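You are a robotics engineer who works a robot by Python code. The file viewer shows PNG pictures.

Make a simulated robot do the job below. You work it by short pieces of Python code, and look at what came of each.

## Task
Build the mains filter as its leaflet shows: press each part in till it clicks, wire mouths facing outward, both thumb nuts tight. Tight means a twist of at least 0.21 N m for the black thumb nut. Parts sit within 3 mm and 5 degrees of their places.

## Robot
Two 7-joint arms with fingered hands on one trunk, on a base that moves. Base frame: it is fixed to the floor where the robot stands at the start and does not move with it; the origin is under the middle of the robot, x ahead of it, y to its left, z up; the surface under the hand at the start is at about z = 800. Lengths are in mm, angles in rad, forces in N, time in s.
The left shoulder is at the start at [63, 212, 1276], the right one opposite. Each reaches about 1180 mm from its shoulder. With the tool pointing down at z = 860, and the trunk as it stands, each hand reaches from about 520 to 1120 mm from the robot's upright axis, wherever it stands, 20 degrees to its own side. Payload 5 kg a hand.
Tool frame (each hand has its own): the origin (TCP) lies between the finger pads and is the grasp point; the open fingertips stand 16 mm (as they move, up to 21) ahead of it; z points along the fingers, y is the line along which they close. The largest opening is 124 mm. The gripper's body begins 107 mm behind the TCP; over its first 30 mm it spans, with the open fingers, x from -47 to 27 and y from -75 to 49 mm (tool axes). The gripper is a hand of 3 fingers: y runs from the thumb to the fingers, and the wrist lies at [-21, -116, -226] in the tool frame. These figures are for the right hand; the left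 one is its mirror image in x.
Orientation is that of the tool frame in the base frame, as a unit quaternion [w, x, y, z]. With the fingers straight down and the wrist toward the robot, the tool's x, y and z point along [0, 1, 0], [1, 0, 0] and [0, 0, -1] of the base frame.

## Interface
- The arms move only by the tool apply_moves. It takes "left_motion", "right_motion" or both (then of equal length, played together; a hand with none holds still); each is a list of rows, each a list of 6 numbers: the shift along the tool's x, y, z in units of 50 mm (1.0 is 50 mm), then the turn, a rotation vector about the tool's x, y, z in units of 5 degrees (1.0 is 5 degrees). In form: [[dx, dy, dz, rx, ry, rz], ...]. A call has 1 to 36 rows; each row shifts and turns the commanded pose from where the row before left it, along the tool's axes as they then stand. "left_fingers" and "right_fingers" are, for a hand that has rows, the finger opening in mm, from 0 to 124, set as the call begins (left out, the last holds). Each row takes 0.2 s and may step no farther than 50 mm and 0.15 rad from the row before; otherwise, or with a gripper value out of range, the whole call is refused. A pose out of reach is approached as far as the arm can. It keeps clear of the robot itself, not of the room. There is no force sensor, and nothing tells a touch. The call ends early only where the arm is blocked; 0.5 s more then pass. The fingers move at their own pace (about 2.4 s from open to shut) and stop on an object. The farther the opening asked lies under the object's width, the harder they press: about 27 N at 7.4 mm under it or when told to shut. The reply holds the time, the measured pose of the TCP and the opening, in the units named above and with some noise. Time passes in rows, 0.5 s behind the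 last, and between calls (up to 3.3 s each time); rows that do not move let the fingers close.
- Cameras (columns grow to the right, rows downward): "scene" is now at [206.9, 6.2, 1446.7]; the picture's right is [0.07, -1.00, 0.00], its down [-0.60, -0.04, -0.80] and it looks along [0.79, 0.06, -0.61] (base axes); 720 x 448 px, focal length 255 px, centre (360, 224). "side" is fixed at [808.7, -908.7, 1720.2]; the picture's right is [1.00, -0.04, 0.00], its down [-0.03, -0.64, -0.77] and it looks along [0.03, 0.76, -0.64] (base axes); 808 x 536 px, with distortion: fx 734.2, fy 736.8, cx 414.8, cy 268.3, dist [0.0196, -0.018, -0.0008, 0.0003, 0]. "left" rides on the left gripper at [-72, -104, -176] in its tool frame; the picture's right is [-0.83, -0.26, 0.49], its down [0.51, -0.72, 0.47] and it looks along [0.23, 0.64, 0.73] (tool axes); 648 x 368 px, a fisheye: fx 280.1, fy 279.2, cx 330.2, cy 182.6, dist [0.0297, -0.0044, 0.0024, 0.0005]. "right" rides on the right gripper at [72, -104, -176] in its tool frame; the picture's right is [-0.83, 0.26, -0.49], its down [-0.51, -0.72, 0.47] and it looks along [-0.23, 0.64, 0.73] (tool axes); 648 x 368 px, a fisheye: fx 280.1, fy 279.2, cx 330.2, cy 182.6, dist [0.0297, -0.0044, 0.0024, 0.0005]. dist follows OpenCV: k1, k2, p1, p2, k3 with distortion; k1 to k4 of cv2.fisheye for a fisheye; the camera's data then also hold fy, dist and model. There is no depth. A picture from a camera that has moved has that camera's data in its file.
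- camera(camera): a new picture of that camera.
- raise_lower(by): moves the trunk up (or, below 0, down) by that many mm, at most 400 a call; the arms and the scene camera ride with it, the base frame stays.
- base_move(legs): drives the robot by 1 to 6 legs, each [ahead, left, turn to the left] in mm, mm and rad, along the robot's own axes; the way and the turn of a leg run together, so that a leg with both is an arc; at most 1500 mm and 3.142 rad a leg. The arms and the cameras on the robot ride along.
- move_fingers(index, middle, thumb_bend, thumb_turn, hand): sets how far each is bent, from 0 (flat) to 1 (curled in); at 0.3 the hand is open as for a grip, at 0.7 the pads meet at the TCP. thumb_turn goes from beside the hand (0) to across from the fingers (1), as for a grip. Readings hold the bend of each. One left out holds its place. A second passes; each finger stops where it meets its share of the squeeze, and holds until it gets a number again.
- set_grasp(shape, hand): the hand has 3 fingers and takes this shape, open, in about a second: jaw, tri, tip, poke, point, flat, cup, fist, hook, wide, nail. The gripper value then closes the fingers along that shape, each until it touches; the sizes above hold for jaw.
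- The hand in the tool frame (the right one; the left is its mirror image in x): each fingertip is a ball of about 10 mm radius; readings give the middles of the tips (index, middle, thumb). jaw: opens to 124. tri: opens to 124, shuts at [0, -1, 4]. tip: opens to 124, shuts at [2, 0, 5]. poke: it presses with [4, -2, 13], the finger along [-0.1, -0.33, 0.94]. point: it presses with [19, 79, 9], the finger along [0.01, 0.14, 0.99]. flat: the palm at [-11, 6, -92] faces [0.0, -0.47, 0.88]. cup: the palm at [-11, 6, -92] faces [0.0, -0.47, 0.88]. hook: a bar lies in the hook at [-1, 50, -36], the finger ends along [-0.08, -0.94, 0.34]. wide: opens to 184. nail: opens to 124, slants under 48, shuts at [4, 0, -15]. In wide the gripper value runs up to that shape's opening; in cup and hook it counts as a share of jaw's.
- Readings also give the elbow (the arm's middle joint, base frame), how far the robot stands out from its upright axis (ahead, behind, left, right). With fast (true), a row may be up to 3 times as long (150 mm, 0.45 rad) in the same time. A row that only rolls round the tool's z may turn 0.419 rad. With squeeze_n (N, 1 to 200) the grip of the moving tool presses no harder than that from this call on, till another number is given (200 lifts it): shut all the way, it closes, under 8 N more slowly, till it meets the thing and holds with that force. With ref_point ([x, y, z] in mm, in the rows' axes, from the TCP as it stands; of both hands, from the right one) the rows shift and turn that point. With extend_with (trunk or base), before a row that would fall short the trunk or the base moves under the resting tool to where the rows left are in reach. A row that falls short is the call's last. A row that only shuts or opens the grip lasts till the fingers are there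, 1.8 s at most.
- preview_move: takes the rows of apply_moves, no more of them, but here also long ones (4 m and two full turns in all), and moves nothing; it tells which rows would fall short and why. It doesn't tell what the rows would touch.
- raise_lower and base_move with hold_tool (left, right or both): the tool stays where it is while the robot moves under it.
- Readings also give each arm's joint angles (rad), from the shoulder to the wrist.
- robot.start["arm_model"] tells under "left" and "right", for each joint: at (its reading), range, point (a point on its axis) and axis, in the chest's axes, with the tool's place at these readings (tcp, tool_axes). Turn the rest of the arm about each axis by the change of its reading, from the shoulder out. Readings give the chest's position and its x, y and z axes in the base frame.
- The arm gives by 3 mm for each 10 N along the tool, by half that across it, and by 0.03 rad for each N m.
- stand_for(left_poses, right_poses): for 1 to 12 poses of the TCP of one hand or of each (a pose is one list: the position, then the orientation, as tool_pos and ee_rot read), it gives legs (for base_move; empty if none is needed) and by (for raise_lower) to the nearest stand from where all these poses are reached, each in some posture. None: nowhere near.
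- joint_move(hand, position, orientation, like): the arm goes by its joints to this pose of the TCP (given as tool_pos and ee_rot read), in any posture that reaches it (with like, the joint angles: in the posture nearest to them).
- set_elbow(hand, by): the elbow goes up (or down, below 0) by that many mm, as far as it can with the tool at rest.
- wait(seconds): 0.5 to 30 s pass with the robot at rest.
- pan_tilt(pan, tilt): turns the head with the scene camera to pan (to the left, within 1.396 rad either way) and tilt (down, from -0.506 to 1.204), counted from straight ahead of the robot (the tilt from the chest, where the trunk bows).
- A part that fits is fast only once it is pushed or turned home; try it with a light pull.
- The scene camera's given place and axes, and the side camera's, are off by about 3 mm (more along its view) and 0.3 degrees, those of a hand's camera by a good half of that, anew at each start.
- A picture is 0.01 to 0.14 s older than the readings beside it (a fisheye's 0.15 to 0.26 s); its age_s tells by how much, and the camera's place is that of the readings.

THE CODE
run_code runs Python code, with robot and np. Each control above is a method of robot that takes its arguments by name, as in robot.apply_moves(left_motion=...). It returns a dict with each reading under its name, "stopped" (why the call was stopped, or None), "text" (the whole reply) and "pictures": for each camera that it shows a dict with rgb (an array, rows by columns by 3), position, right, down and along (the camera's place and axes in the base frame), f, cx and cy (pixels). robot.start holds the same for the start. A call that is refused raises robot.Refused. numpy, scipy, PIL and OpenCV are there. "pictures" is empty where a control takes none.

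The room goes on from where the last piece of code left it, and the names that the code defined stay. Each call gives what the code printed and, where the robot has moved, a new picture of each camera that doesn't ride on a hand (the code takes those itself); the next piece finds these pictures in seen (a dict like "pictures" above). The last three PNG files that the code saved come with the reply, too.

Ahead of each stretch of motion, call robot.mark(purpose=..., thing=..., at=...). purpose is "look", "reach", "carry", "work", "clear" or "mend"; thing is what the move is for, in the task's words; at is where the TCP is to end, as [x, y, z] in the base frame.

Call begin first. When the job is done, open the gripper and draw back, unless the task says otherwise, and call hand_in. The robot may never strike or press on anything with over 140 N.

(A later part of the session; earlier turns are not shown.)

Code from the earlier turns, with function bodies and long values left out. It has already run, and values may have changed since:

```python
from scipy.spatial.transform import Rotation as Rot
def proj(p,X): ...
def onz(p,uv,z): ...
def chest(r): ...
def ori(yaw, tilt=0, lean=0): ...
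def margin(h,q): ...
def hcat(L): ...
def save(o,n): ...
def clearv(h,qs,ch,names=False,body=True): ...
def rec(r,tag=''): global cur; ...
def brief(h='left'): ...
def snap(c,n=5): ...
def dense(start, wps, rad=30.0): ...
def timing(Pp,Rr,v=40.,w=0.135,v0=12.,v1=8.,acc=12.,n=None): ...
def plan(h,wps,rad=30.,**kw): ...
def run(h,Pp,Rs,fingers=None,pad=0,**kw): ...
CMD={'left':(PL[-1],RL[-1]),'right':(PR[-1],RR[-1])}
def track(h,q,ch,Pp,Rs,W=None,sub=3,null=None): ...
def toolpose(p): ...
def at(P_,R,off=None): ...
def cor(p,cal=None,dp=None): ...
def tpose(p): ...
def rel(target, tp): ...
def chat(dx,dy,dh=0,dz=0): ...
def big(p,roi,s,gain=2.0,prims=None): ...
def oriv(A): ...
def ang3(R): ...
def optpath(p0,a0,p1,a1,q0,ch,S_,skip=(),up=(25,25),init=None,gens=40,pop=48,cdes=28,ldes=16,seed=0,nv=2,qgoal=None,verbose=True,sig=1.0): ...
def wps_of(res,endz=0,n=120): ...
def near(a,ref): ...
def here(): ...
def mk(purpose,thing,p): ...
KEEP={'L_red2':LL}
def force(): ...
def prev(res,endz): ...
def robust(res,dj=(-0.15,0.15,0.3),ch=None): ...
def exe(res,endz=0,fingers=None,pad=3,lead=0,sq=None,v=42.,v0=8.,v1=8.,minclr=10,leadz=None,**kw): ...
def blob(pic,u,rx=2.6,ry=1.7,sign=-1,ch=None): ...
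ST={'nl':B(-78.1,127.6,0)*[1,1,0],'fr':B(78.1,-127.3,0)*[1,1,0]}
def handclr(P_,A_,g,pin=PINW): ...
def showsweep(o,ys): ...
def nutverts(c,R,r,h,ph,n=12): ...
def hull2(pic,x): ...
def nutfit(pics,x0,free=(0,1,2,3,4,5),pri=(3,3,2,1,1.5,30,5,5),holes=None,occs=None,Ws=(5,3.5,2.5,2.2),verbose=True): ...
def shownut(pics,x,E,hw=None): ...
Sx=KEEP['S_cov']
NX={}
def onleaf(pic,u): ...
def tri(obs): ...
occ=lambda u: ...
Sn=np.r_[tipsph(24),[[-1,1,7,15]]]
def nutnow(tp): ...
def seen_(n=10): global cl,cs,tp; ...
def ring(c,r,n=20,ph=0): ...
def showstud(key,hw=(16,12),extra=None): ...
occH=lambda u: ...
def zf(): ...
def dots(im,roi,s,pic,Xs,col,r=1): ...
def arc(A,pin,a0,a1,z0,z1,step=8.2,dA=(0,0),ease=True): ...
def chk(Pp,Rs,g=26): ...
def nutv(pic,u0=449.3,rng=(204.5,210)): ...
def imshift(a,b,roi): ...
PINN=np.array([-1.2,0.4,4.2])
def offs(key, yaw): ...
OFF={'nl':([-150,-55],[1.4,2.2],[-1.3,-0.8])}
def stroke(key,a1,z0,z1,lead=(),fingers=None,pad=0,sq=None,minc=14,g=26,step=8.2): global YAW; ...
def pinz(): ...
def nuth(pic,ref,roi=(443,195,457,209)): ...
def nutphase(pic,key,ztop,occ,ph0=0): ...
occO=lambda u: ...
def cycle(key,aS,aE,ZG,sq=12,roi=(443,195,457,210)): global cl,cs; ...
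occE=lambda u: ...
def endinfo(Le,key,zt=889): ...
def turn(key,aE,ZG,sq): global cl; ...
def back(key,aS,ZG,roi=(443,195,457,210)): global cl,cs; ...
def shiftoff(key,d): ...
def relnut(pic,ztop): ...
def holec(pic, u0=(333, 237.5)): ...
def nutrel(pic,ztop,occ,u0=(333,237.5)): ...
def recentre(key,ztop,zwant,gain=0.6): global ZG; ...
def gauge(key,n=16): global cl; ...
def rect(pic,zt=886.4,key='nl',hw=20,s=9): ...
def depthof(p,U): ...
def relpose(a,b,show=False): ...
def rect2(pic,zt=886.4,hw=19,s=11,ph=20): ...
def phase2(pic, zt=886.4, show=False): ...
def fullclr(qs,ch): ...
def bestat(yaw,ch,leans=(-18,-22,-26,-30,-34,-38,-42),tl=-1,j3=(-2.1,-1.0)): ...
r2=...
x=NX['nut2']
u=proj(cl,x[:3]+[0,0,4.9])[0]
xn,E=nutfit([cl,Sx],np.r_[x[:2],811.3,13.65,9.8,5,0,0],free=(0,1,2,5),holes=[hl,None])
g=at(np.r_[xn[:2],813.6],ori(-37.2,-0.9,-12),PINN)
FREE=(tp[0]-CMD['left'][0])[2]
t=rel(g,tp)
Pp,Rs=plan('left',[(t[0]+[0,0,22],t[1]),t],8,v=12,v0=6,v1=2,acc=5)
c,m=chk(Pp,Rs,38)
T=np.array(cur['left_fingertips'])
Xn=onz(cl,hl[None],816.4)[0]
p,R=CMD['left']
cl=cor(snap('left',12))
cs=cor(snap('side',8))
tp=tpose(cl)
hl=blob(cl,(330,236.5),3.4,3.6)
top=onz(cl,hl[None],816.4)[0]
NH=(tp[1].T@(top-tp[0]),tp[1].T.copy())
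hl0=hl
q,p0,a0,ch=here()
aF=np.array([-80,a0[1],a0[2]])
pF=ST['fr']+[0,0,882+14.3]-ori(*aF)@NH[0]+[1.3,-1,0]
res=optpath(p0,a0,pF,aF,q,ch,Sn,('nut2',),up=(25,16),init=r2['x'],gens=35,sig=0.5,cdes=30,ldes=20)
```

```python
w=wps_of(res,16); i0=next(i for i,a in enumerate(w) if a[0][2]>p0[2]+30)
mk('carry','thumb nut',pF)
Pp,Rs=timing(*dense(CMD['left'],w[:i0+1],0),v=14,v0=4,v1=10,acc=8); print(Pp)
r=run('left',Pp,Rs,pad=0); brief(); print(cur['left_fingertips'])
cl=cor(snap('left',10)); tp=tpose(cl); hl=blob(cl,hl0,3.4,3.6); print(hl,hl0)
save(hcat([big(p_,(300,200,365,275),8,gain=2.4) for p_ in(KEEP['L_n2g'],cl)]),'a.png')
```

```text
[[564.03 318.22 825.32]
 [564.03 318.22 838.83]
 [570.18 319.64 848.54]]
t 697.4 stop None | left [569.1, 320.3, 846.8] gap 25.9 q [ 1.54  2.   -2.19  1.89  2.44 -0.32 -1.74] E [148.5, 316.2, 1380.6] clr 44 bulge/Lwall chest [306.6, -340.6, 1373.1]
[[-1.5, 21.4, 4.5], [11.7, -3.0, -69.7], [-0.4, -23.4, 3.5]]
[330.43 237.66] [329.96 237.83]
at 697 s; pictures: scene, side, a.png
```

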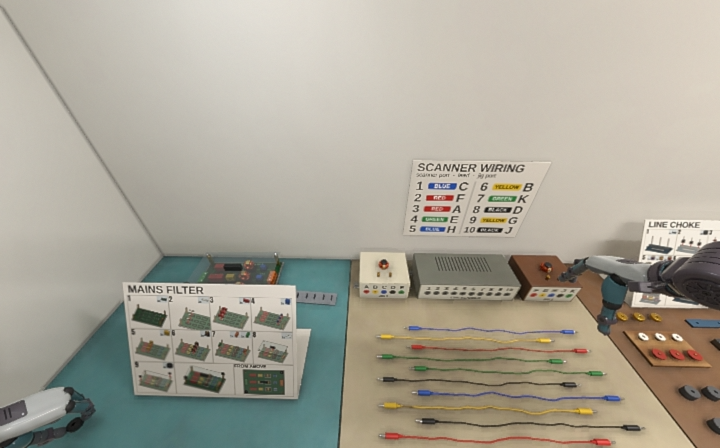

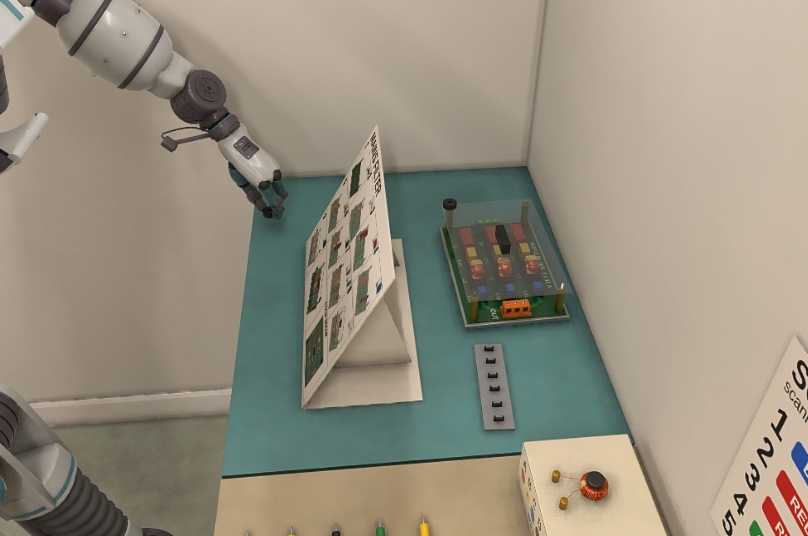

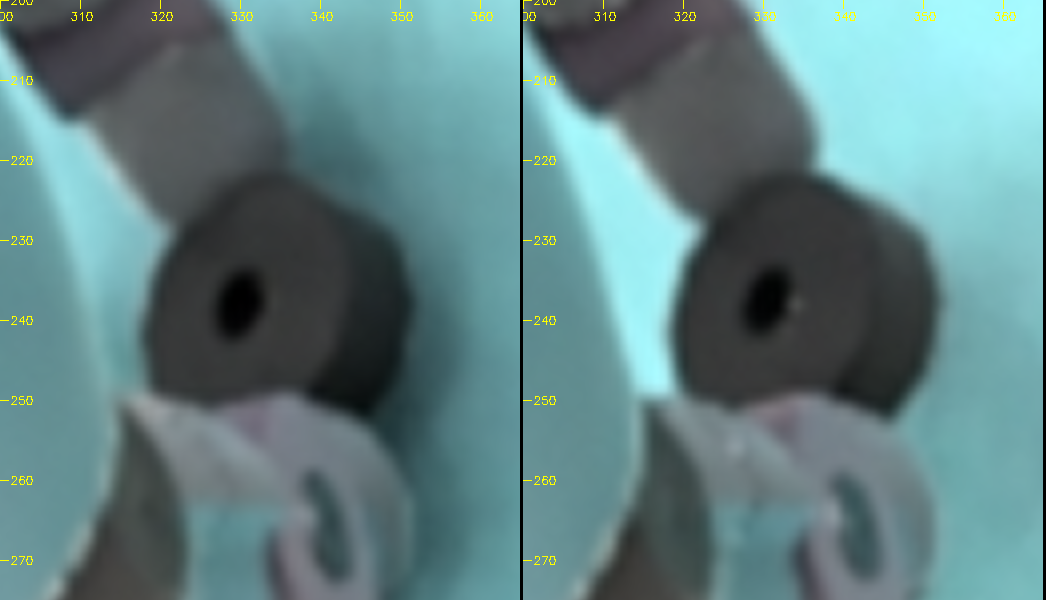

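```python
Pp,Rs=timing(*dense(CMD['left'],w[i0+1:],0),v=38,v0=10,v1=3,acc=6)
qs=track('left',cur['left_joint angles'],chest(cur),Pp,Rs); c,nm=clearv('left',qs,chest(cur),True); print(len(Pp),c.round(0)); assert c.min()>16
r=run('left',Pp,Rs,pad=4); brief(); YAW=-80; print(cur['left_fingertips'])
seen_(12); KEEP['L_fr']=cl; KEEP['S_fr']=cs
hl=blob(cl,hl0,3.4,3.6); c_,R_=nutnow(tp); print(hl,'nut',c_-ST['fr'])
save(big(cl,(160,60,560,368),3,gain=1.5),'a.png')
save(hcat([showstud('fr',hw=(22,14)),big(cs,(535,225,600,315),9,gain=1.5)]),'b.png')
```

```text
23 [42. 38. 35. 29. 27. 24. 24. 26. 29. 30. 41. 29. 29. 37. 50. 67. 77. 74. 55. 40. 29. 21. 19.]
t 703.0 stop None | left [1110.0, 33.9, 912.3] gap 22.9 q [ 1.44  0.86 -1.59  1.09  2.19 -0.92 -1.55] E [646.7, 211.3, 1270.2] clr 21 palm/Bwall chest [306.3, -340.8, 1373.1]
[[-2.2, 20.1, 4.8], [11.6, -2.4, -68.6], [-0.4, -23.4, 3.5]]
dp [ 0.28 -0.46  0.19  0.   -0.    0.13] n 6 rms 0.31 max 0.75
tool [1110.1    34.26  913.96] [-79.91  -1.   -11.78] raw [1109.61   34.44  913.77] cmd [1113.1    34.99  913.82]
[330.41 238.55] nut [ -1.72  -1.74 907.55]
at 703 s; pictures: scene, side, a.png
```

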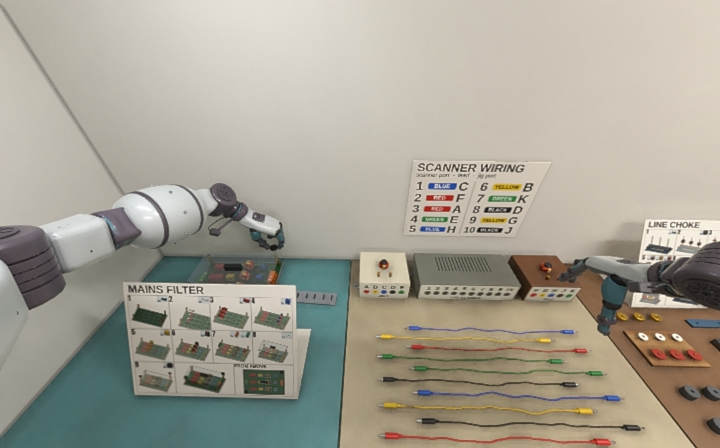

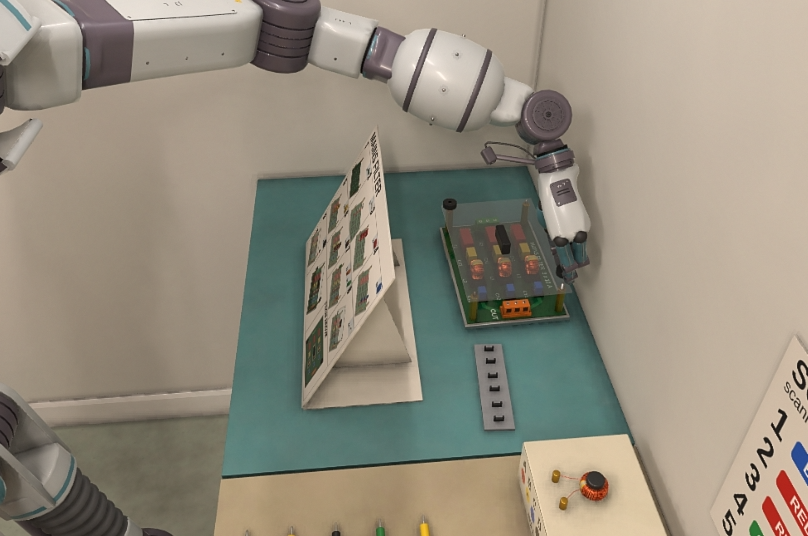

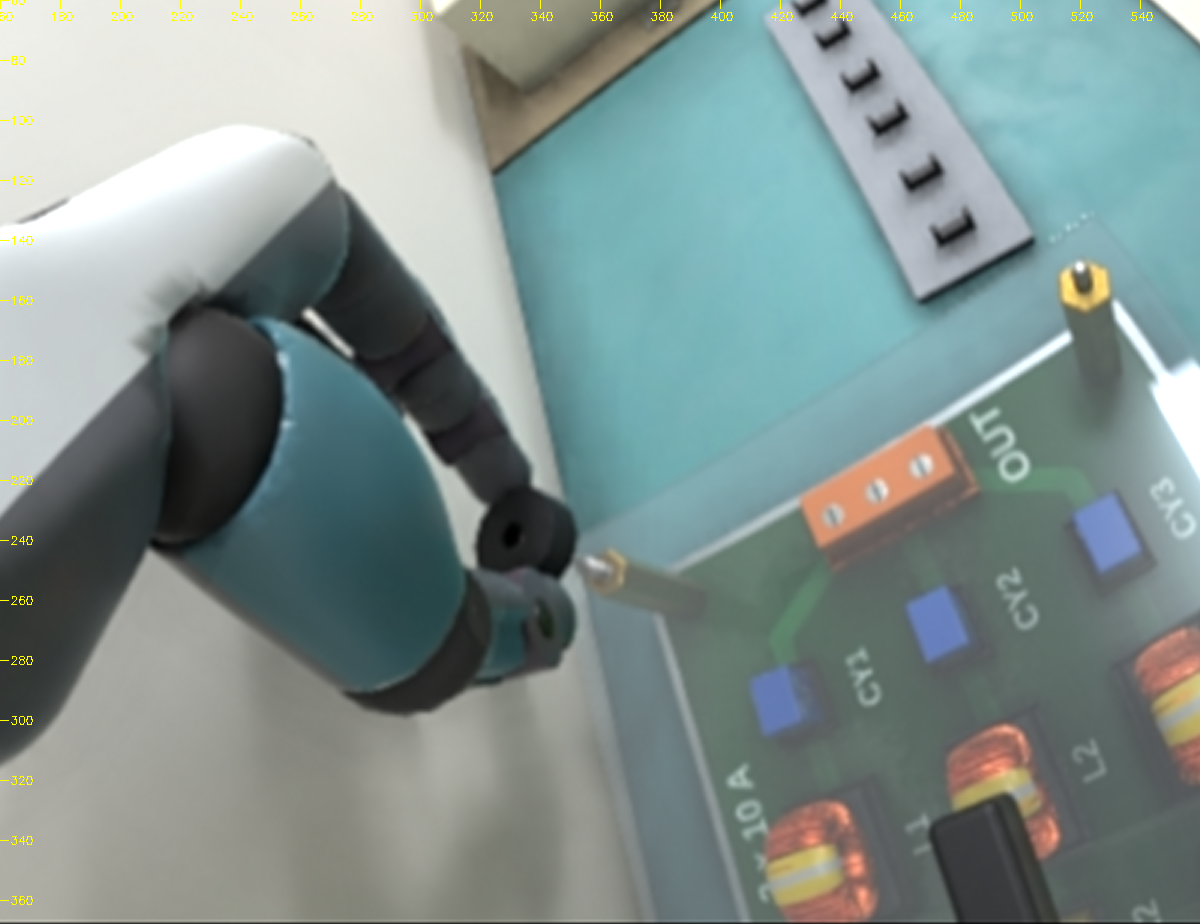

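```python
save(showstud('fr',hw=(18,13),extra=ring(c_+[0,0,4.9],3.3)),'a.png')
roi=(545,245,600,300); im=np.ascontiguousarray(big(cs,roi,14,gain=1.8)); T_,B_=nutverts(c_,R_,13.6,9.8,0); dots(im,roi,14,cs,T_,(255,0,255),2); dots(im,roi,14,cs,B_,(255,255,0),2); save(im,'b.png')
occF=lambda u:u[1]>251 or (u[0]<337 and u[1]<229.5) or u[0]<313.5
pg=KEEP['L_n2g']; xg,Eg=nutfit([pg],np.r_[560.9,318.6,811.5,13.65,9.8,3,0,0],free=(0,1,3,4,5),holes=[hl0],occs=[occF],pri=(1,1,1,.5,1,30,1,1))
xn,En=nutfit([cl],np.r_[c_,xg[3:5],xg[5]-43,0,0],free=(0,1,5,6,7),holes=[hl],occs=[occF],pri=(1,1,1,.5,1,10,5,5)); print(xn[:3]-ST['fr'])
save(hcat([shownut([pg],xg,Eg),shownut([cl],xn,En)]),'c.png')
```

```text
nut [560.57 318.59 811.5   13.36  10.18   4.84   0.     0.  ] sd [0.16 0.12 0.18 0.44 2.99] cost 2.6 [35]
nut [1109.06   35.04  907.55   13.36   10.18  -39.09    1.45    0.8 ] sd [0.08 0.11 2.32 1.27 0.87] cost 2.5 [36]
[ -2.4   -0.76 907.55]
at 703 s; pictures: a.png, b.png, c.png
```

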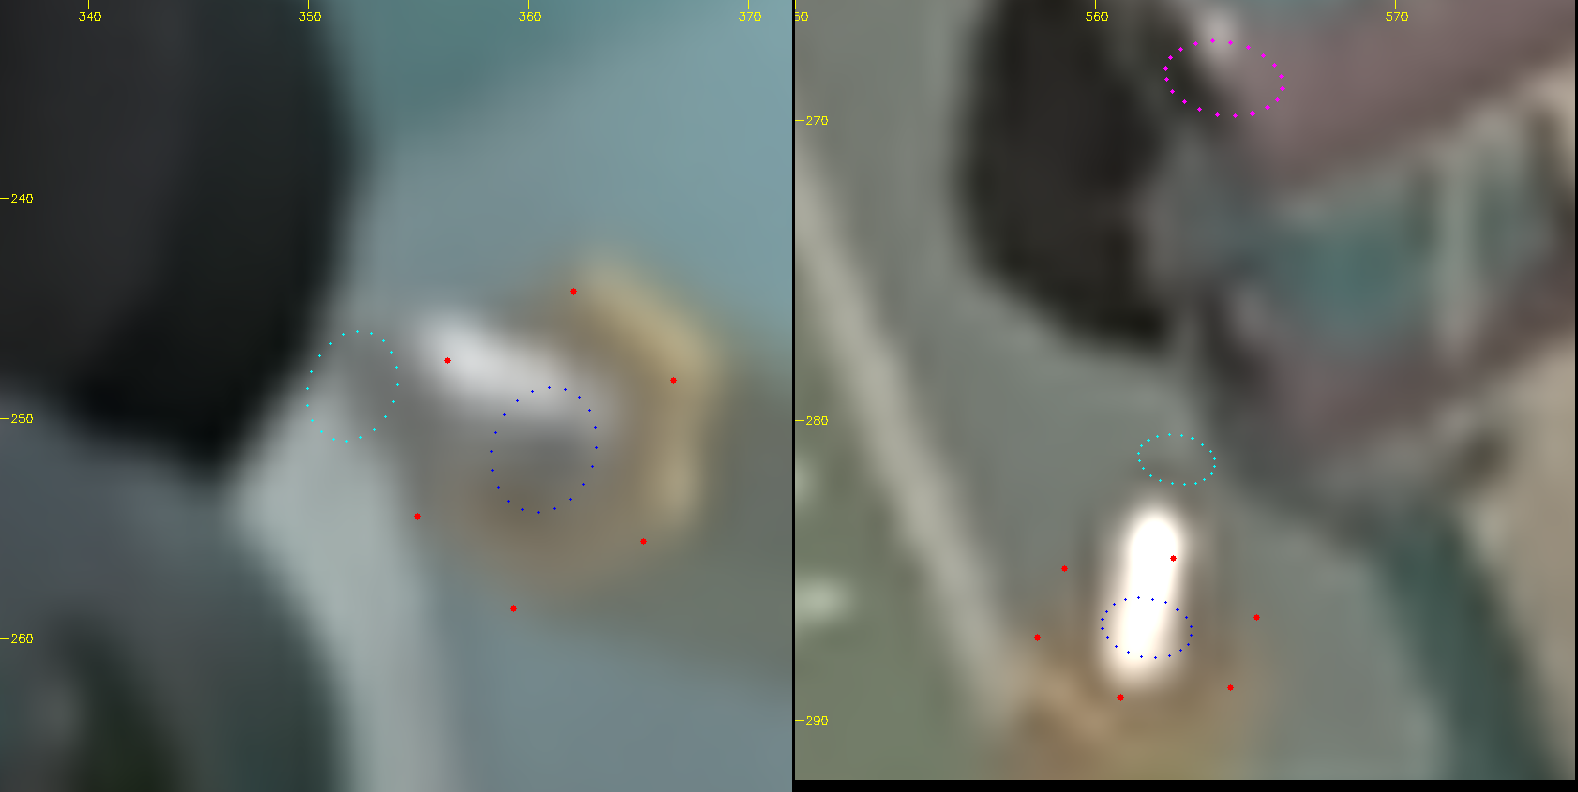

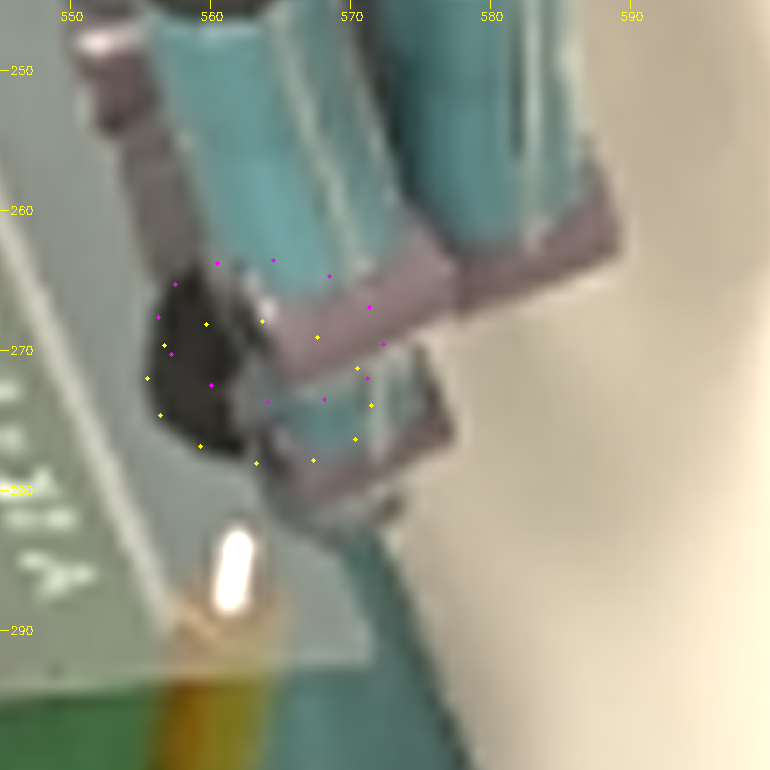

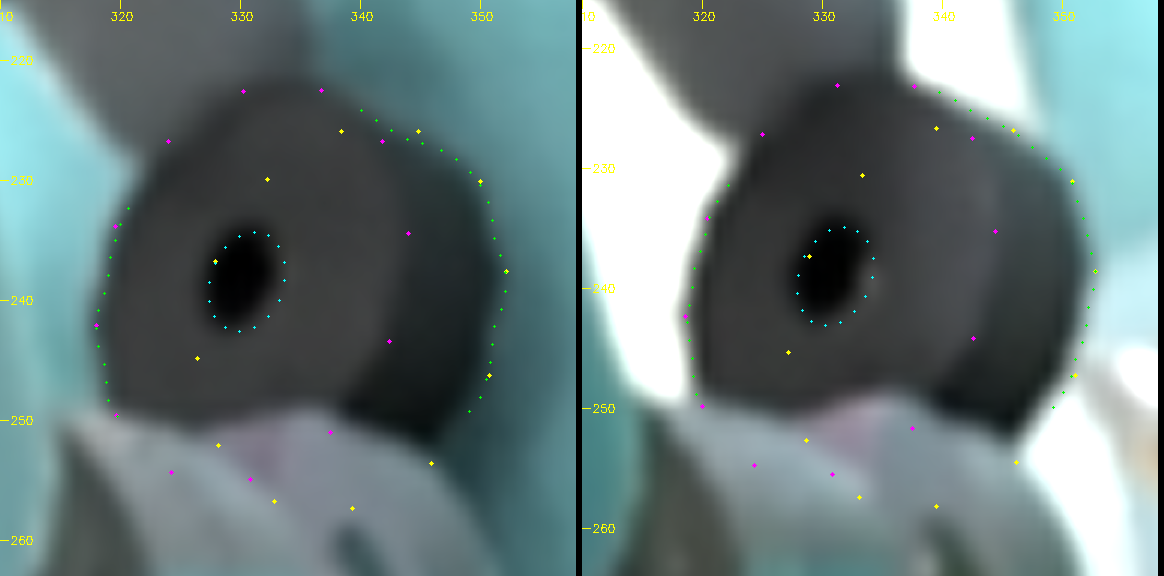

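```python
Xs,e=tri([(cl,(361.8,250.4)),(cs,(561.6,287.5))]); print(Xs-ST['fr'],e,onz(cl,np.array([[361.8,250.4]]),868.6)[0]-ST['fr'])
Sf=np.r_[(Xs[:2]+onz(cl,np.array([[361.8,250.4]]),868.6)[0][:2])/2,0]; print(Sf-ST['fr']); ST['fr']=Sf
NH=(tp[1].T@(xn[:3]+[0,0,4.9]-tp[0]),NH[1]); print(NH[0])
p,R=CMD['left']; d=np.r_[Sf[:2]-xn[:2],0]; print(d)
r=run('left',[p+d*0.7+[0,0,-4],p+d+[0,0,-9],p+d+[0,0,-13.5]],[R]*3,pad=3); brief(); seen_(12)
hl=blob(cl,hl0,3.4,3.6); c_,R_=nutnow(tp); print(hl,'model',c_-ST['fr'])
FREE=(toolpose(cl)[0]-CMD['left'][0])[2]; print('FREE',FREE)
def shownow():
    roi=(548,262,582,298); im=np.ascontiguousarray(big(cs,roi,20,gain=1.7)); T_,B_=nutverts(c_,R_,13.5,10,0); dots(im,roi,20,cs,T_,(255,0,255),2); dots(im,roi,20,cs,B_,(255,255,0),2); dots(im,roi,20,cs,ring(ST['fr']+[0,0,868.6],7,6,5.2),(255,0,0),3)
    roi=(322,222,372,264); i2=np.ascontiguousarray(big(cl,roi,17,gain=1.7)); dots(i2,roi,17,cl,ring(ST['fr']+[0,0,868.6],7.2,6,5.2),(255,0,0),3); dots(i2,roi,17,cl,ring(c_+[0,0,4.9],3.3),(255,0,255),2); dots(i2,roi,17,cl,ring(ST['fr']+[0,0,c_[2]+4.9],3.3),(0,255,255),1)
    save(hcat([i2,im]),'a.png')
shownow()
```

```text
[ -0.52  -0.86 868.21] [array([1110.6,   35. ]), array([1111.2,   35.1])] [ -1.09  -0.67 868.6 ]
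[-0.8  -0.76  0.  ]
[-1.17 -0.98  1.29]
[ 1.59 -0.01  0.  ]
t 704.4 stop None | left [1111.6, 35.5, 897.8] gap 22.9 q [ 1.43  0.85 -1.6   1.07  2.21 -0.91 -1.58] E [649.1, 211.0, 1267.8] clr 21 palm/Bwall chest [306.5, -339.0, 1372.0]
dp [ 1.06 -0.14 -0.55  0.01 -0.01  0.1 ] n 5 rms 0.32 max 0.59
tool [1112.03   35.28  900.72] [-79.92  -0.88 -11.79] raw [1110.8    35.18  901.27] cmd [1114.69   34.99  900.32]
[330.42 238.57] model [  0.33   1.03 894.31]
FREE 0.9537684799429371
at 704 s; pictures: scene, side, a.png
```

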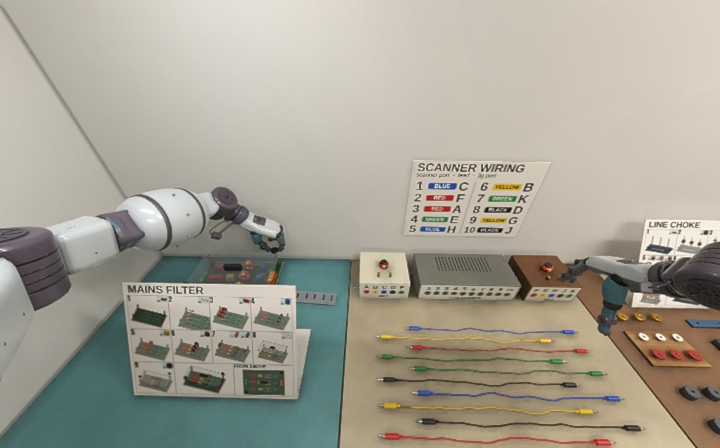

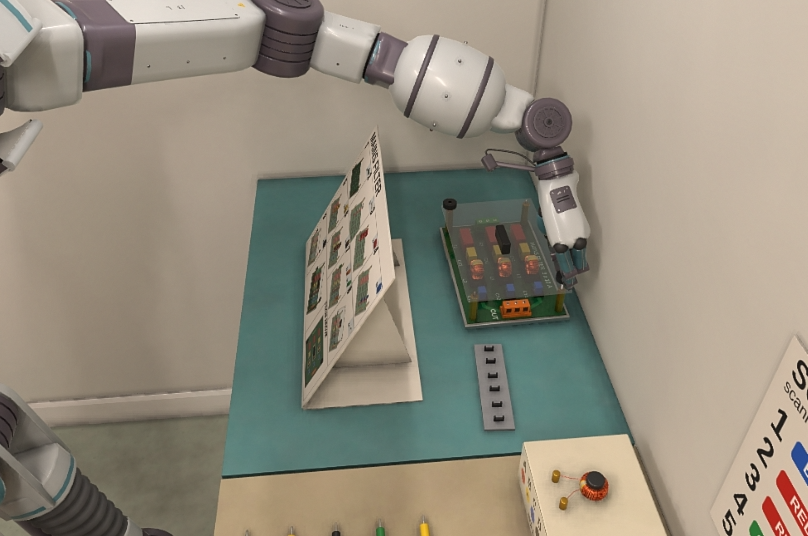

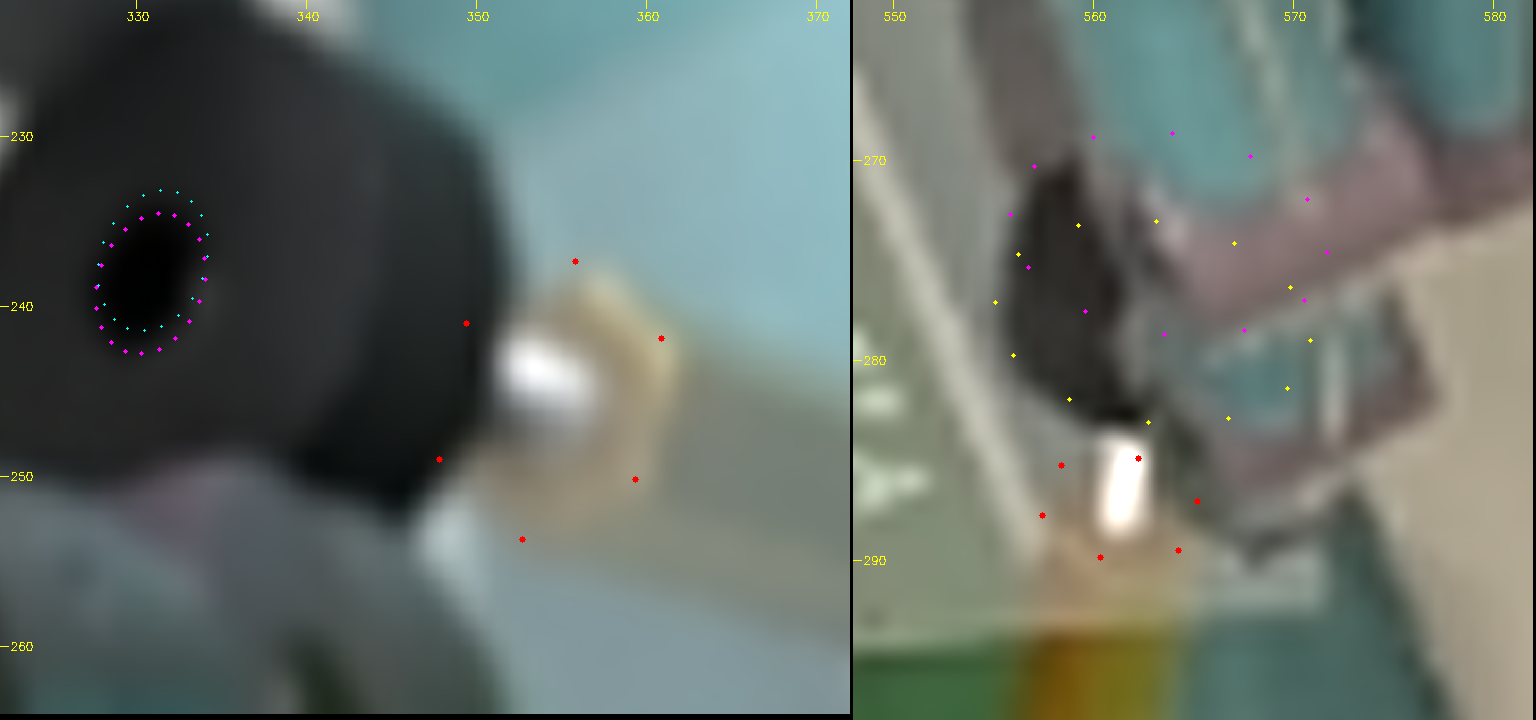

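```python
p,R=CMD['left']; d=np.array([-0.8,-0.9,0]); zprev=tp[0][2]
r=run('left',[p+d+[0,0,-1],p+d+[0,0,-3],p+d+[0,0,-5],p+d+[0,0,-6.5]],[R]*4,pad=3); brief(); print(cur['left_fingertips']); seen_(12)
hl=blob(cl,hl0,3.4,3.6); c_,R_=nutnow(tp); print(hl,'model',c_-ST['fr'],'force',zf(),'moved',tp[0][2]-zprev); shownow()
```

```text
t 705.8 stop None | left [1112.2, 34.3, 894.2] gap 22.9 q [ 1.42  0.84 -1.6   1.06  2.21 -0.9  -1.59] E [652.8, 207.4, 1262.3] clr 20 palm/Bwall chest [306.4, -338.9, 1372.0]
[[-2.2, 20.1, 4.8], [11.6, -2.4, -68.6], [-0.4, -23.4, 3.5]]
dp [-0.07 -0.5  -0.28  0.    0.01  0.09] n 5 rms 0.34 max 0.61
tool [1111.71   33.99  893.27] [-79.92  -0.93 -11.78] raw [1111.66   34.29  893.57] cmd [1113.89   34.09  893.82]
[330.69 238.63] model [  0.    -0.26 886.86] force -4.00171882888344 moved -7.451758975276562
at 706 s; pictures: scene, side, a.png
```

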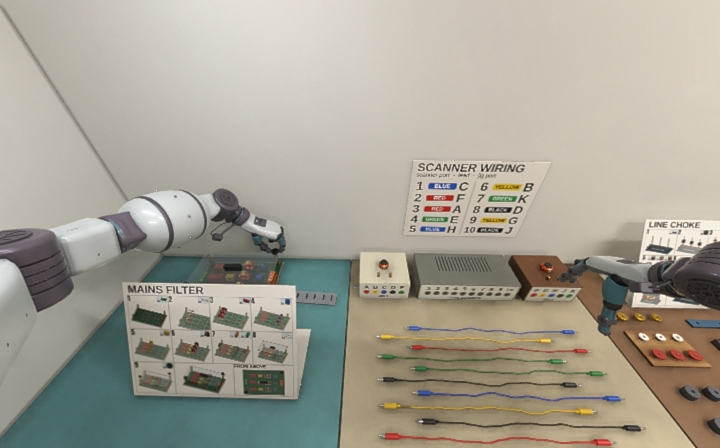

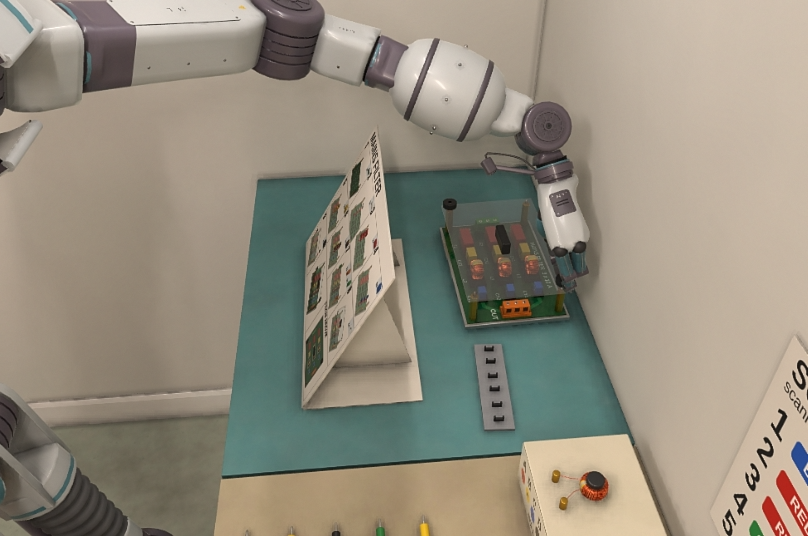

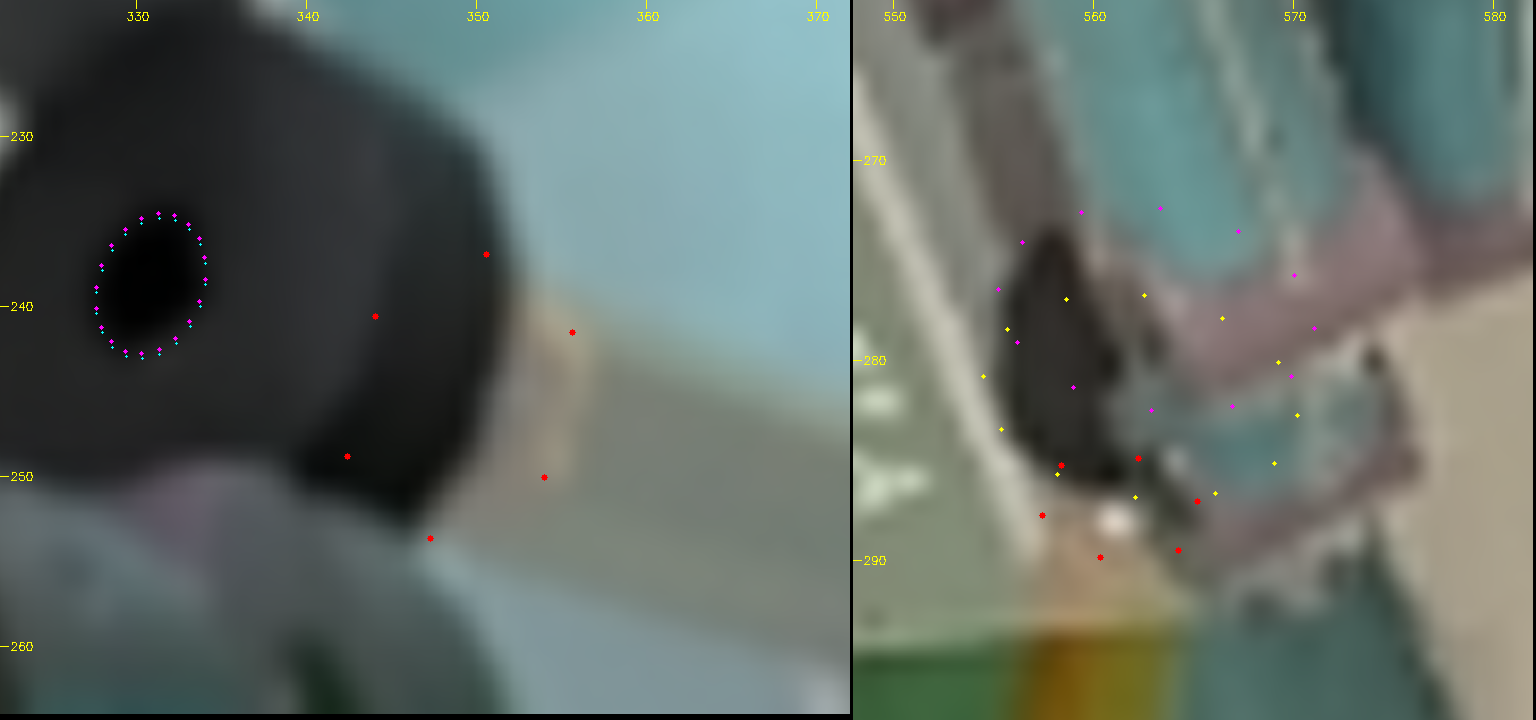

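```python
p,R=CMD['left']; zprev=tp[0][2]; S_a=cs
r=run('left',[p+[-0.1,0.1,-1.8],p+[-0.2,0.2,-3.6]],[R]*2,pad=3); brief(); print(cur['left_fingertips']); seen_(12)
hl=blob(cl,hl0,3.4,3.6); c_,R_=nutnow(tp); print(hl,'model',c_-ST['fr'],'force',zf(),'moved',tp[0][2]-zprev); shownow()
p,R=CMD['left']; print('cmd pin',p+R@PINN-ST['fr'],'real pin',tp[0]+tp[1]@PINN-ST['fr'])
# the stroke's track: lean grows toward the end so that the wrist stays off the wall
def leanof(y): return np.interp(y,[-128,-118,-104,-60,-44],[-38,-32,-26,-25,-26])
def trackarc(y0,y1,l0=None,step=7.5):
    ys=np.linspace(y0,y1,200); L_=leanof(ys)
    if l0 is not None: f=np.clip(np.abs(ys-y0)/(0.7*abs(y1-y0)),0,1); L_=l0+(L_-l0)*f
    A_=np.c_[ys,np.full(200,-1.),L_]; Rr=Rot.from_matrix(oriv(A_)); ds=np.degrees((Rr[:-1].inv()*Rr[1:]).magnitude())*np.interp(ys[1:],[-85,-70,-50,-40],[1,1.2,1.2,1.1]); s=np.r_[0,np.cumsum(ds)]
    n=int(np.ceil(s[-1]/step+1)); w_=np.ones(n); w_[0]=w_[-1]=0.5; t=np.cumsum(w_)/w_.sum()*s[-1]
    return np.stack([np.interp(t,s,A_[:,k]) for k in range(3)],1)
ch=chest(cur); q=np.array(cur['left_joint angles'])
for A_,g_ in((trackarc(-80,-45,l0=-12),34),(trackarc(-45,-126),26),(trackarc(-126,-45),34)):
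    R_s=oriv(A_); P_s=ST['fr']+[0,0,885]-R_s@PINN; qs=track('left',q,ch,P_s,R_s,sub=4); c,nm=clearv('left',qs,ch,True); hc,hi=handclr(P_s,A_,g_); q=qs[-1]
    for i in range(len(A_)): print(A_[i].round(0),'%3.0f %-14s f%3.0f(%d) mg %.2f'%(c[i],nm[i],hc[i],hi[i],margin('left',qs[i:i+1])[0]),qs[i,2:])
    print()
```

```text
t 707.1 stop None | left [1112.0, 34.9, 891.1] gap 22.0 q [ 1.42  0.84 -1.6   1.06  2.21 -0.9  -1.59] E [654.5, 203.3, 1259.5] clr 21 palm/Bwall chest [306.0, -339.0, 1372.1]
[[-2.2, 20.1, 4.8], [12.3, -3.3, -70.2], [0.0, -23.5, 4.3]]
dp [ 1.17 -1.22 -1.01 -0.   -0.01  0.09] n 5 rms 0.32 max 0.55
tool [1111.75   34.16  891.23] [-79.92  -1.01 -11.8 ] raw [1110.42   35.2   892.22] cmd [1113.69   34.29  890.22]
[329.67 238.74] model [  0.04  -0.1  884.81] force 3.506703120947729 moved -2.0396885908201057
cmd pin [  2.81  -1.28 885.87] real pin [  0.87  -1.4  886.88]
[-77.  -1. -13.]  25 pip/Bwall      f 22(6) mg 0.68 [-1.61  1.11  2.19 -0.83 -1.54]
[-72.  -1. -16.]  23 pip/Bwall      f 22(6) mg 0.74 [-1.64  1.2   2.13 -0.69 -1.43]
[-68.  -1. -19.]  22 pip/Bwall      f 21(6) mg 0.82 [-1.7   1.28  2.04 -0.57 -1.29]
[-63.  -1. -21.]  21 pip/Bwall      f 21(6) mg 0.78 [-1.79  1.35  1.91 -0.44 -1.1 ]
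[-58.  -1. -24.]  20 pip/Bwall      f 21(6) mg 0.63 [-1.93  1.41  1.7  -0.32 -0.79]
[-53.  -1. -25.]  17 pip/Bwall      f 19(2) mg 0.49 [-2.08  1.45  1.31 -0.25 -0.3 ]
[-48.  -1. -26.]  14 pip/Bwall      f 17(2) mg 0.55 [-2.02  1.48  1.   -0.32  0.04]
[-45.  -1. -26.]  13 pip/Bwall      f 15(2) mg 0.61 [-1.96  1.5   0.9  -0.37  0.14]

[-48.  -1. -26.]  15 pip/Bwall      f 17(6) mg 0.54 [-2.03  1.48  1.01 -0.31  0.03]
[-54.  -1. -25.]  18 pip/Bwall      f 20(6) mg 0.31 [-2.26  1.45  1.42 -0.16 -0.34]
[-61.  -1. -25.]  22 pip/Bwall      f 23(6) mg 0.32 [-2.25  1.41  2.13 -0.18 -1.12]
[-67.  -1. -25.]  26 pip/Bwall      f 27(6) mg 0.56 [-2.01  1.37  2.15 -0.33 -1.33]
[-73.  -1. -25.]  30 pip/Bwall      f 31(6) mg 0.64 [-1.86  1.32  2.22 -0.45 -1.54]
[-80.  -1. -25.]  34 pip/Bwall      f 35(2) mg 0.58 [-1.77  1.27  2.29 -0.57 -1.72]
[-87.  -1. -26.]  39 pip/Bwall      f 36(9) mg 0.52 [-1.7   1.2   2.34 -0.7  -1.89]
[-95.  -1. -26.]  42 palm/Bwall     f 33(9) mg 0.49 [-1.66  1.12  2.37 -0.83 -2.03]
[-102.   -1.  -26.]  35 palm/Bwall     f 30(10) mg 0.47 [-1.63  1.04  2.4  -0.97 -2.17]
[-109.   -1.  -28.]  33 palm/Bwall     f 27(10) mg 0.45 [-1.6   0.98  2.42 -1.07 -2.31]
[-116.   -1.  -31.]  28 wrist/Bwall    f 23(10) mg 0.43 [-1.57  0.91  2.43 -1.16 -2.46]
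[-123.   -1.  -35.]  20 wrist/Bwall    f 20(11) mg 0.39 [-1.54  0.84  2.45 -1.25 -2.61]
[-126.   -1.  -37.]  16 wrist/Bwall    f 19(11) mg 0.31 [-1.53  0.79  2.46 -1.31 -2.69]

[-123.   -1.  -35.]  20 wrist/Bwall    f 18(10) mg 0.39 [-1.54  0.84  2.45 -1.25 -2.61]
[-116.   -1.  -31.]  28 wrist/Bwall    f 21(10) mg 0.43 [-1.57  0.91  2.43 -1.16 -2.46]
[-109.   -1.  -28.]  33 palm/Bwall     f 25(10) mg 0.45 [-1.6   0.98  2.41 -1.07 -2.31]
[-102.   -1.  -26.]  35 palm/Bwall     f 29(10) mg 0.47 [-1.63  1.04  2.39 -0.97 -2.17]
[-95.  -1. -26.]  42 palm/Bwall     f 33(9) mg 0.49 [-1.65  1.12  2.37 -0.83 -2.03]
[-87.  -1. -26.]  39 pip/Bwall      f 36(9) mg 0.53 [-1.69  1.2   2.33 -0.7  -1.88]
[-80.  -1. -25.]  34 pip/Bwall      f 34(2) mg 0.59 [-1.76  1.27  2.28 -0.57 -1.72]
[-73.  -1. -25.]  30 pip/Bwall      f 30(2) mg 0.66 [-1.84  1.32  2.2  -0.45 -1.53]
[-67.  -1. -25.]  26 pip/Bwall      f 27(2) mg 0.60 [-1.97  1.37  2.11 -0.34 -1.31]
[-61.  -1. -25.]  22 pip/Bwall      f 23(2) mg 0.40 [-2.17  1.41  2.   -0.21 -1.03]
[-54.  -1. -25.]  18 pip/Bwall      f 20(2) mg -0.03 [-2.59  1.45  1.89  0.03 -0.61]
[-48.  -1. -26.]  15 pip/Bwall      f 17(2) mg -0.46 [-3.03  1.48  2.12  0.33 -0.38]
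[-45.  -1. -26.]  13 pip/Bwall      f 15(2) mg -0.51 [-3.08  1.5   2.25  0.36 -0.42]
at 707 s; pictures: scene, side, a.png
```

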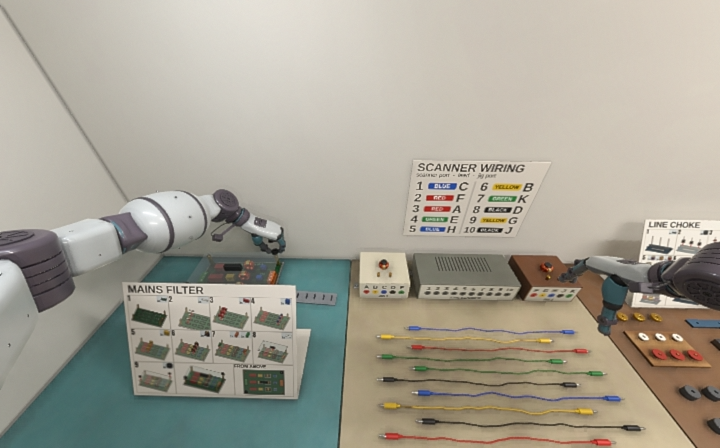

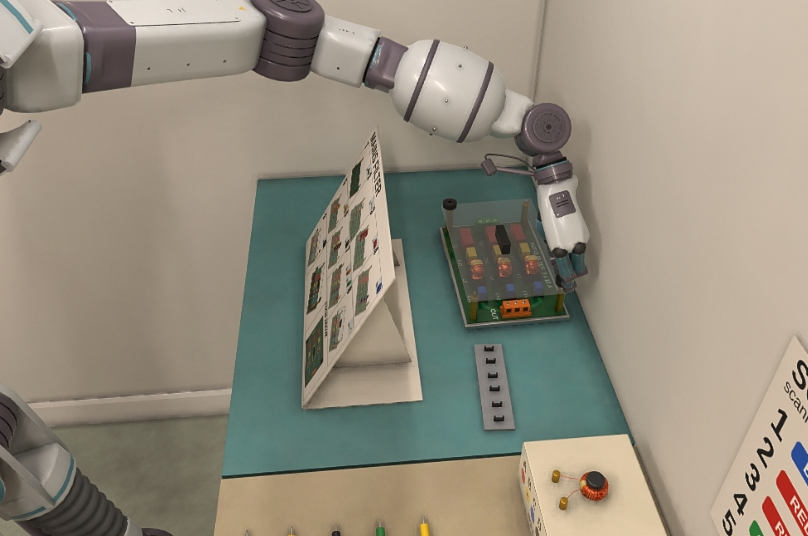

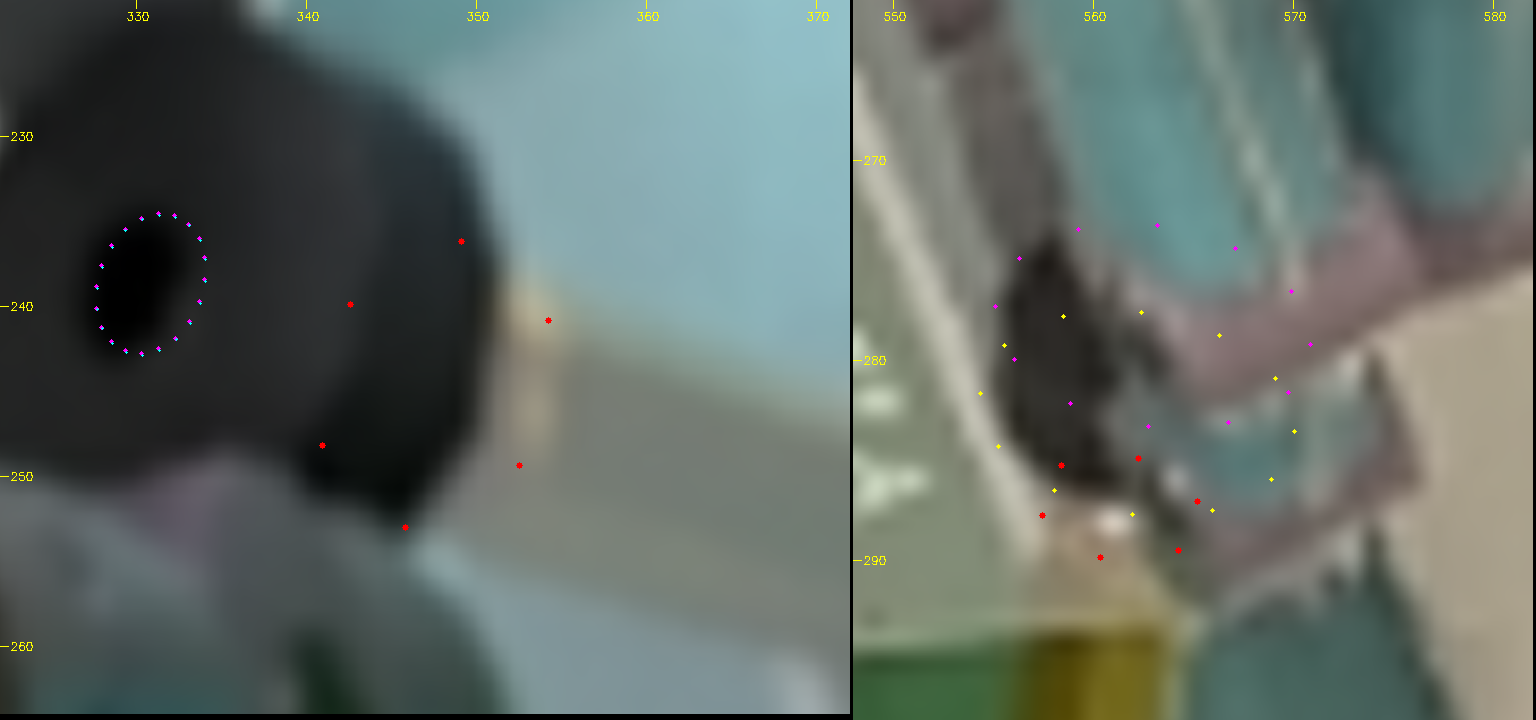

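```python
def simcyc(y0,y1,LT,ch,q,n=3,verbose=False):
    global leanof
    leanof=lambda y:np.interp(y,*LT); out=[]
    legs=[(trackarc(-80,y0,l0=-12),34)]+[(trackarc(y0,y1),26),(trackarc(y1,y0),34)]*n
    for A_,g_ in legs:
        R_s=oriv(A_); P_s=ST['fr']+[0,0,885]-R_s@PINN; qs=track('left',q,ch,P_s,R_s,sub=4); c,nm=clearv('left',qs,ch,True); hc,hi=handclr(P_s,A_,g_); dq=np.abs(np.diff(np.r_[[q],qs],axis=0)).max(); q=qs[-1]
        out.append((c.min(),hc.min(),margin('left',qs).min(),qs[:,5].max(),qs[:,2].min(),dq,len(A_)))
    o=np.array(out); return 'clr %.0f f %.0f mg %.2f J6 %.2f J3 %.2f dq %.2f rows %d'%(o[:,0].min(),o[:,1].min(),o[:,2].min(),o[:,3].max(),o[:,4].min(),o[:,5].max(),o[1,6])
q=np.array(cur['left_joint angles'])
for y0,LT in((-56,([-128,-118,-104,-80,-56],[-38,-32,-26,-19,-19])),(-52,([-128,-118,-104,-80,-62,-52],[-38,-32,-26,-18,-18,-21])),(-48,([-128,-118,-104,-80,-62,-48],[-38,-32,-26,-17,-17,-23])),(-44,([-128,-118,-104,-80,-62,-52,-44],[-38,-32,-26,-17,-16,-20,-27]))):
    print(y0,simcyc(y0,-127,LT,ch,q))
for dx,dy in((0,60),(-30,60),(0,110)):
    c2_=chat(dx,dy); qq=track('left',q,c2_,np.array([CMD['left'][0]]*6),np.array([CMD['left'][1]]*6))[-1]
    print(dx,dy,simcyc(-44,-127,([-128,-118,-104,-80,-62,-52,-44],[-38,-32,-26,-17,-16,-20,-27]),c2_,qq))
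```

```text
-56 clr 15 f 16 mg 0.32 J6 -0.38 J3 -1.91 dq 0.24 rows 12
-52 clr 14 f 15 mg 0.31 J6 -0.21 J3 -2.21 dq 0.32 rows 13
-48 clr 2 f 15 mg -0.77 J6 1.40 J3 -3.34 dq 0.61 rows 14
-44 clr 3 f 15 mg -0.58 J6 1.33 J3 -3.14 dq 0.82 rows 15
0 60 clr 13 f 15 mg 0.23 J6 -0.18 J3 -2.33 dq 0.80 rows 15
-30 60 clr -74 f 15 mg -3.95 J6 1.38 J3 -6.52 dq 3.95 rows 15
0 110 clr 4 f 15 mg -0.42 J6 1.11 J3 -2.98 dq 0.88 rows 15
at 707 s; pictures: none, as the robot has not moved
```

```python
LT=([-128,-118,-104,-80,-56,-50],[-38,-32,-26,-19,-19,-21]); leanof=lambda y:np.interp(y,*LT)
OFF['fr']=([-127,-56],[1.9,1.9],[0.0,0.0])
def stroke2(y1,z0,z1,lead=(),fingers=None,pad=0,sq=None,g=26,l0=None,step=7.8,minc=11,key='fr'):
    global YAW
    p,R=CMD['left']; a0=near(ang3(R),YAW); A0=p+R@PINN; A_=trackarc(a0[0],y1,l0=l0,step=step); Aa=ST[key][:2]+offs(key,a0[0]); f=(A_[:,0]-a0[0])/(y1-a0[0])
    Rs=list(oriv(A_)); Pp=[np.r_[ST[key][:2]+offs(key,a[0]),z0+(z1-z0)*t]-R_@PINN for a,t,R_ in zip(A_,f,Rs)]
    Pp=[np.r_[A0[:2]+(Aa-A0[:2])*(i+1)/len(lead),z]-R@PINN for i,z in enumerate(lead)]+Pp; Rs=[R]*len(lead)+Rs
    ch=chest(cur); dp=np.r_[-offs(key,a0[0]),0]; qs=track('left',cur['left_joint angles'],ch,np.array(Pp)+dp,np.array(Rs)); c=clearv('left',qs,ch); mg=margin('left',qs); hc,_=handclr(np.array(Pp[len(lead):])+dp,A_,g)
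    assert min(c.min(),hc.min())>minc and mg.min()>0.1 and qs[:,5].max()<-0.2,(c.min(),hc.min(),mg.min(),qs[:,5].max())
    r=run('left',Pp,Rs,fingers,pad,**({} if sq is None else {'squeeze_n':sq})); YAW=y1; assert not cur['stopped'],r['text']; return r
ZG=885.2
mk('work','thumb nut',ST['fr']+[0,0,890])
stroke2(-56,ZG,ZG,lead=(886.0,886.0),fingers=35,pad=2,g=35,l0=-12); brief(); print(cur['left_fingertips'])
cl=cor(snap('left',10)); cs=cor(snap('side',14)); t,R_=toolpose(cl); print('pin',t+R_@PINN-ST['fr'])
d,ph,x,E=nutrel(cl,890.3,occO,u0=blob(cl,(329,238),3.2,3.6)); print(d,ph,x[:2]-ST['fr'][:2])
save(hcat([shownut([cor(cl['raw'],dp=np.zeros(6))],x,E),big(cs,(540,250,600,305),11,gain=1.7)]),'a.png')
```

```text
t 710.3 stop None | left [1110.1, 35.4, 889.5] gap 33.8 q [ 1.57  0.94 -1.9   1.37  1.8  -0.38 -0.84] E [626.7, 240.8, 1306.6] clr 15 pip/Bwall chest [306.2, -338.8, 1372.4]
[[-1.1, 27.1, 5.3], [13.4, -4.6, -57.8], [-0.3, -29.3, 3.8]]
pin [ -0.82   0.24 885.08]
[ -1.67  -0.15 885.08] 21.666222679122182 [0.85 0.39]
at 710 s; pictures: scene, side, a.png
```

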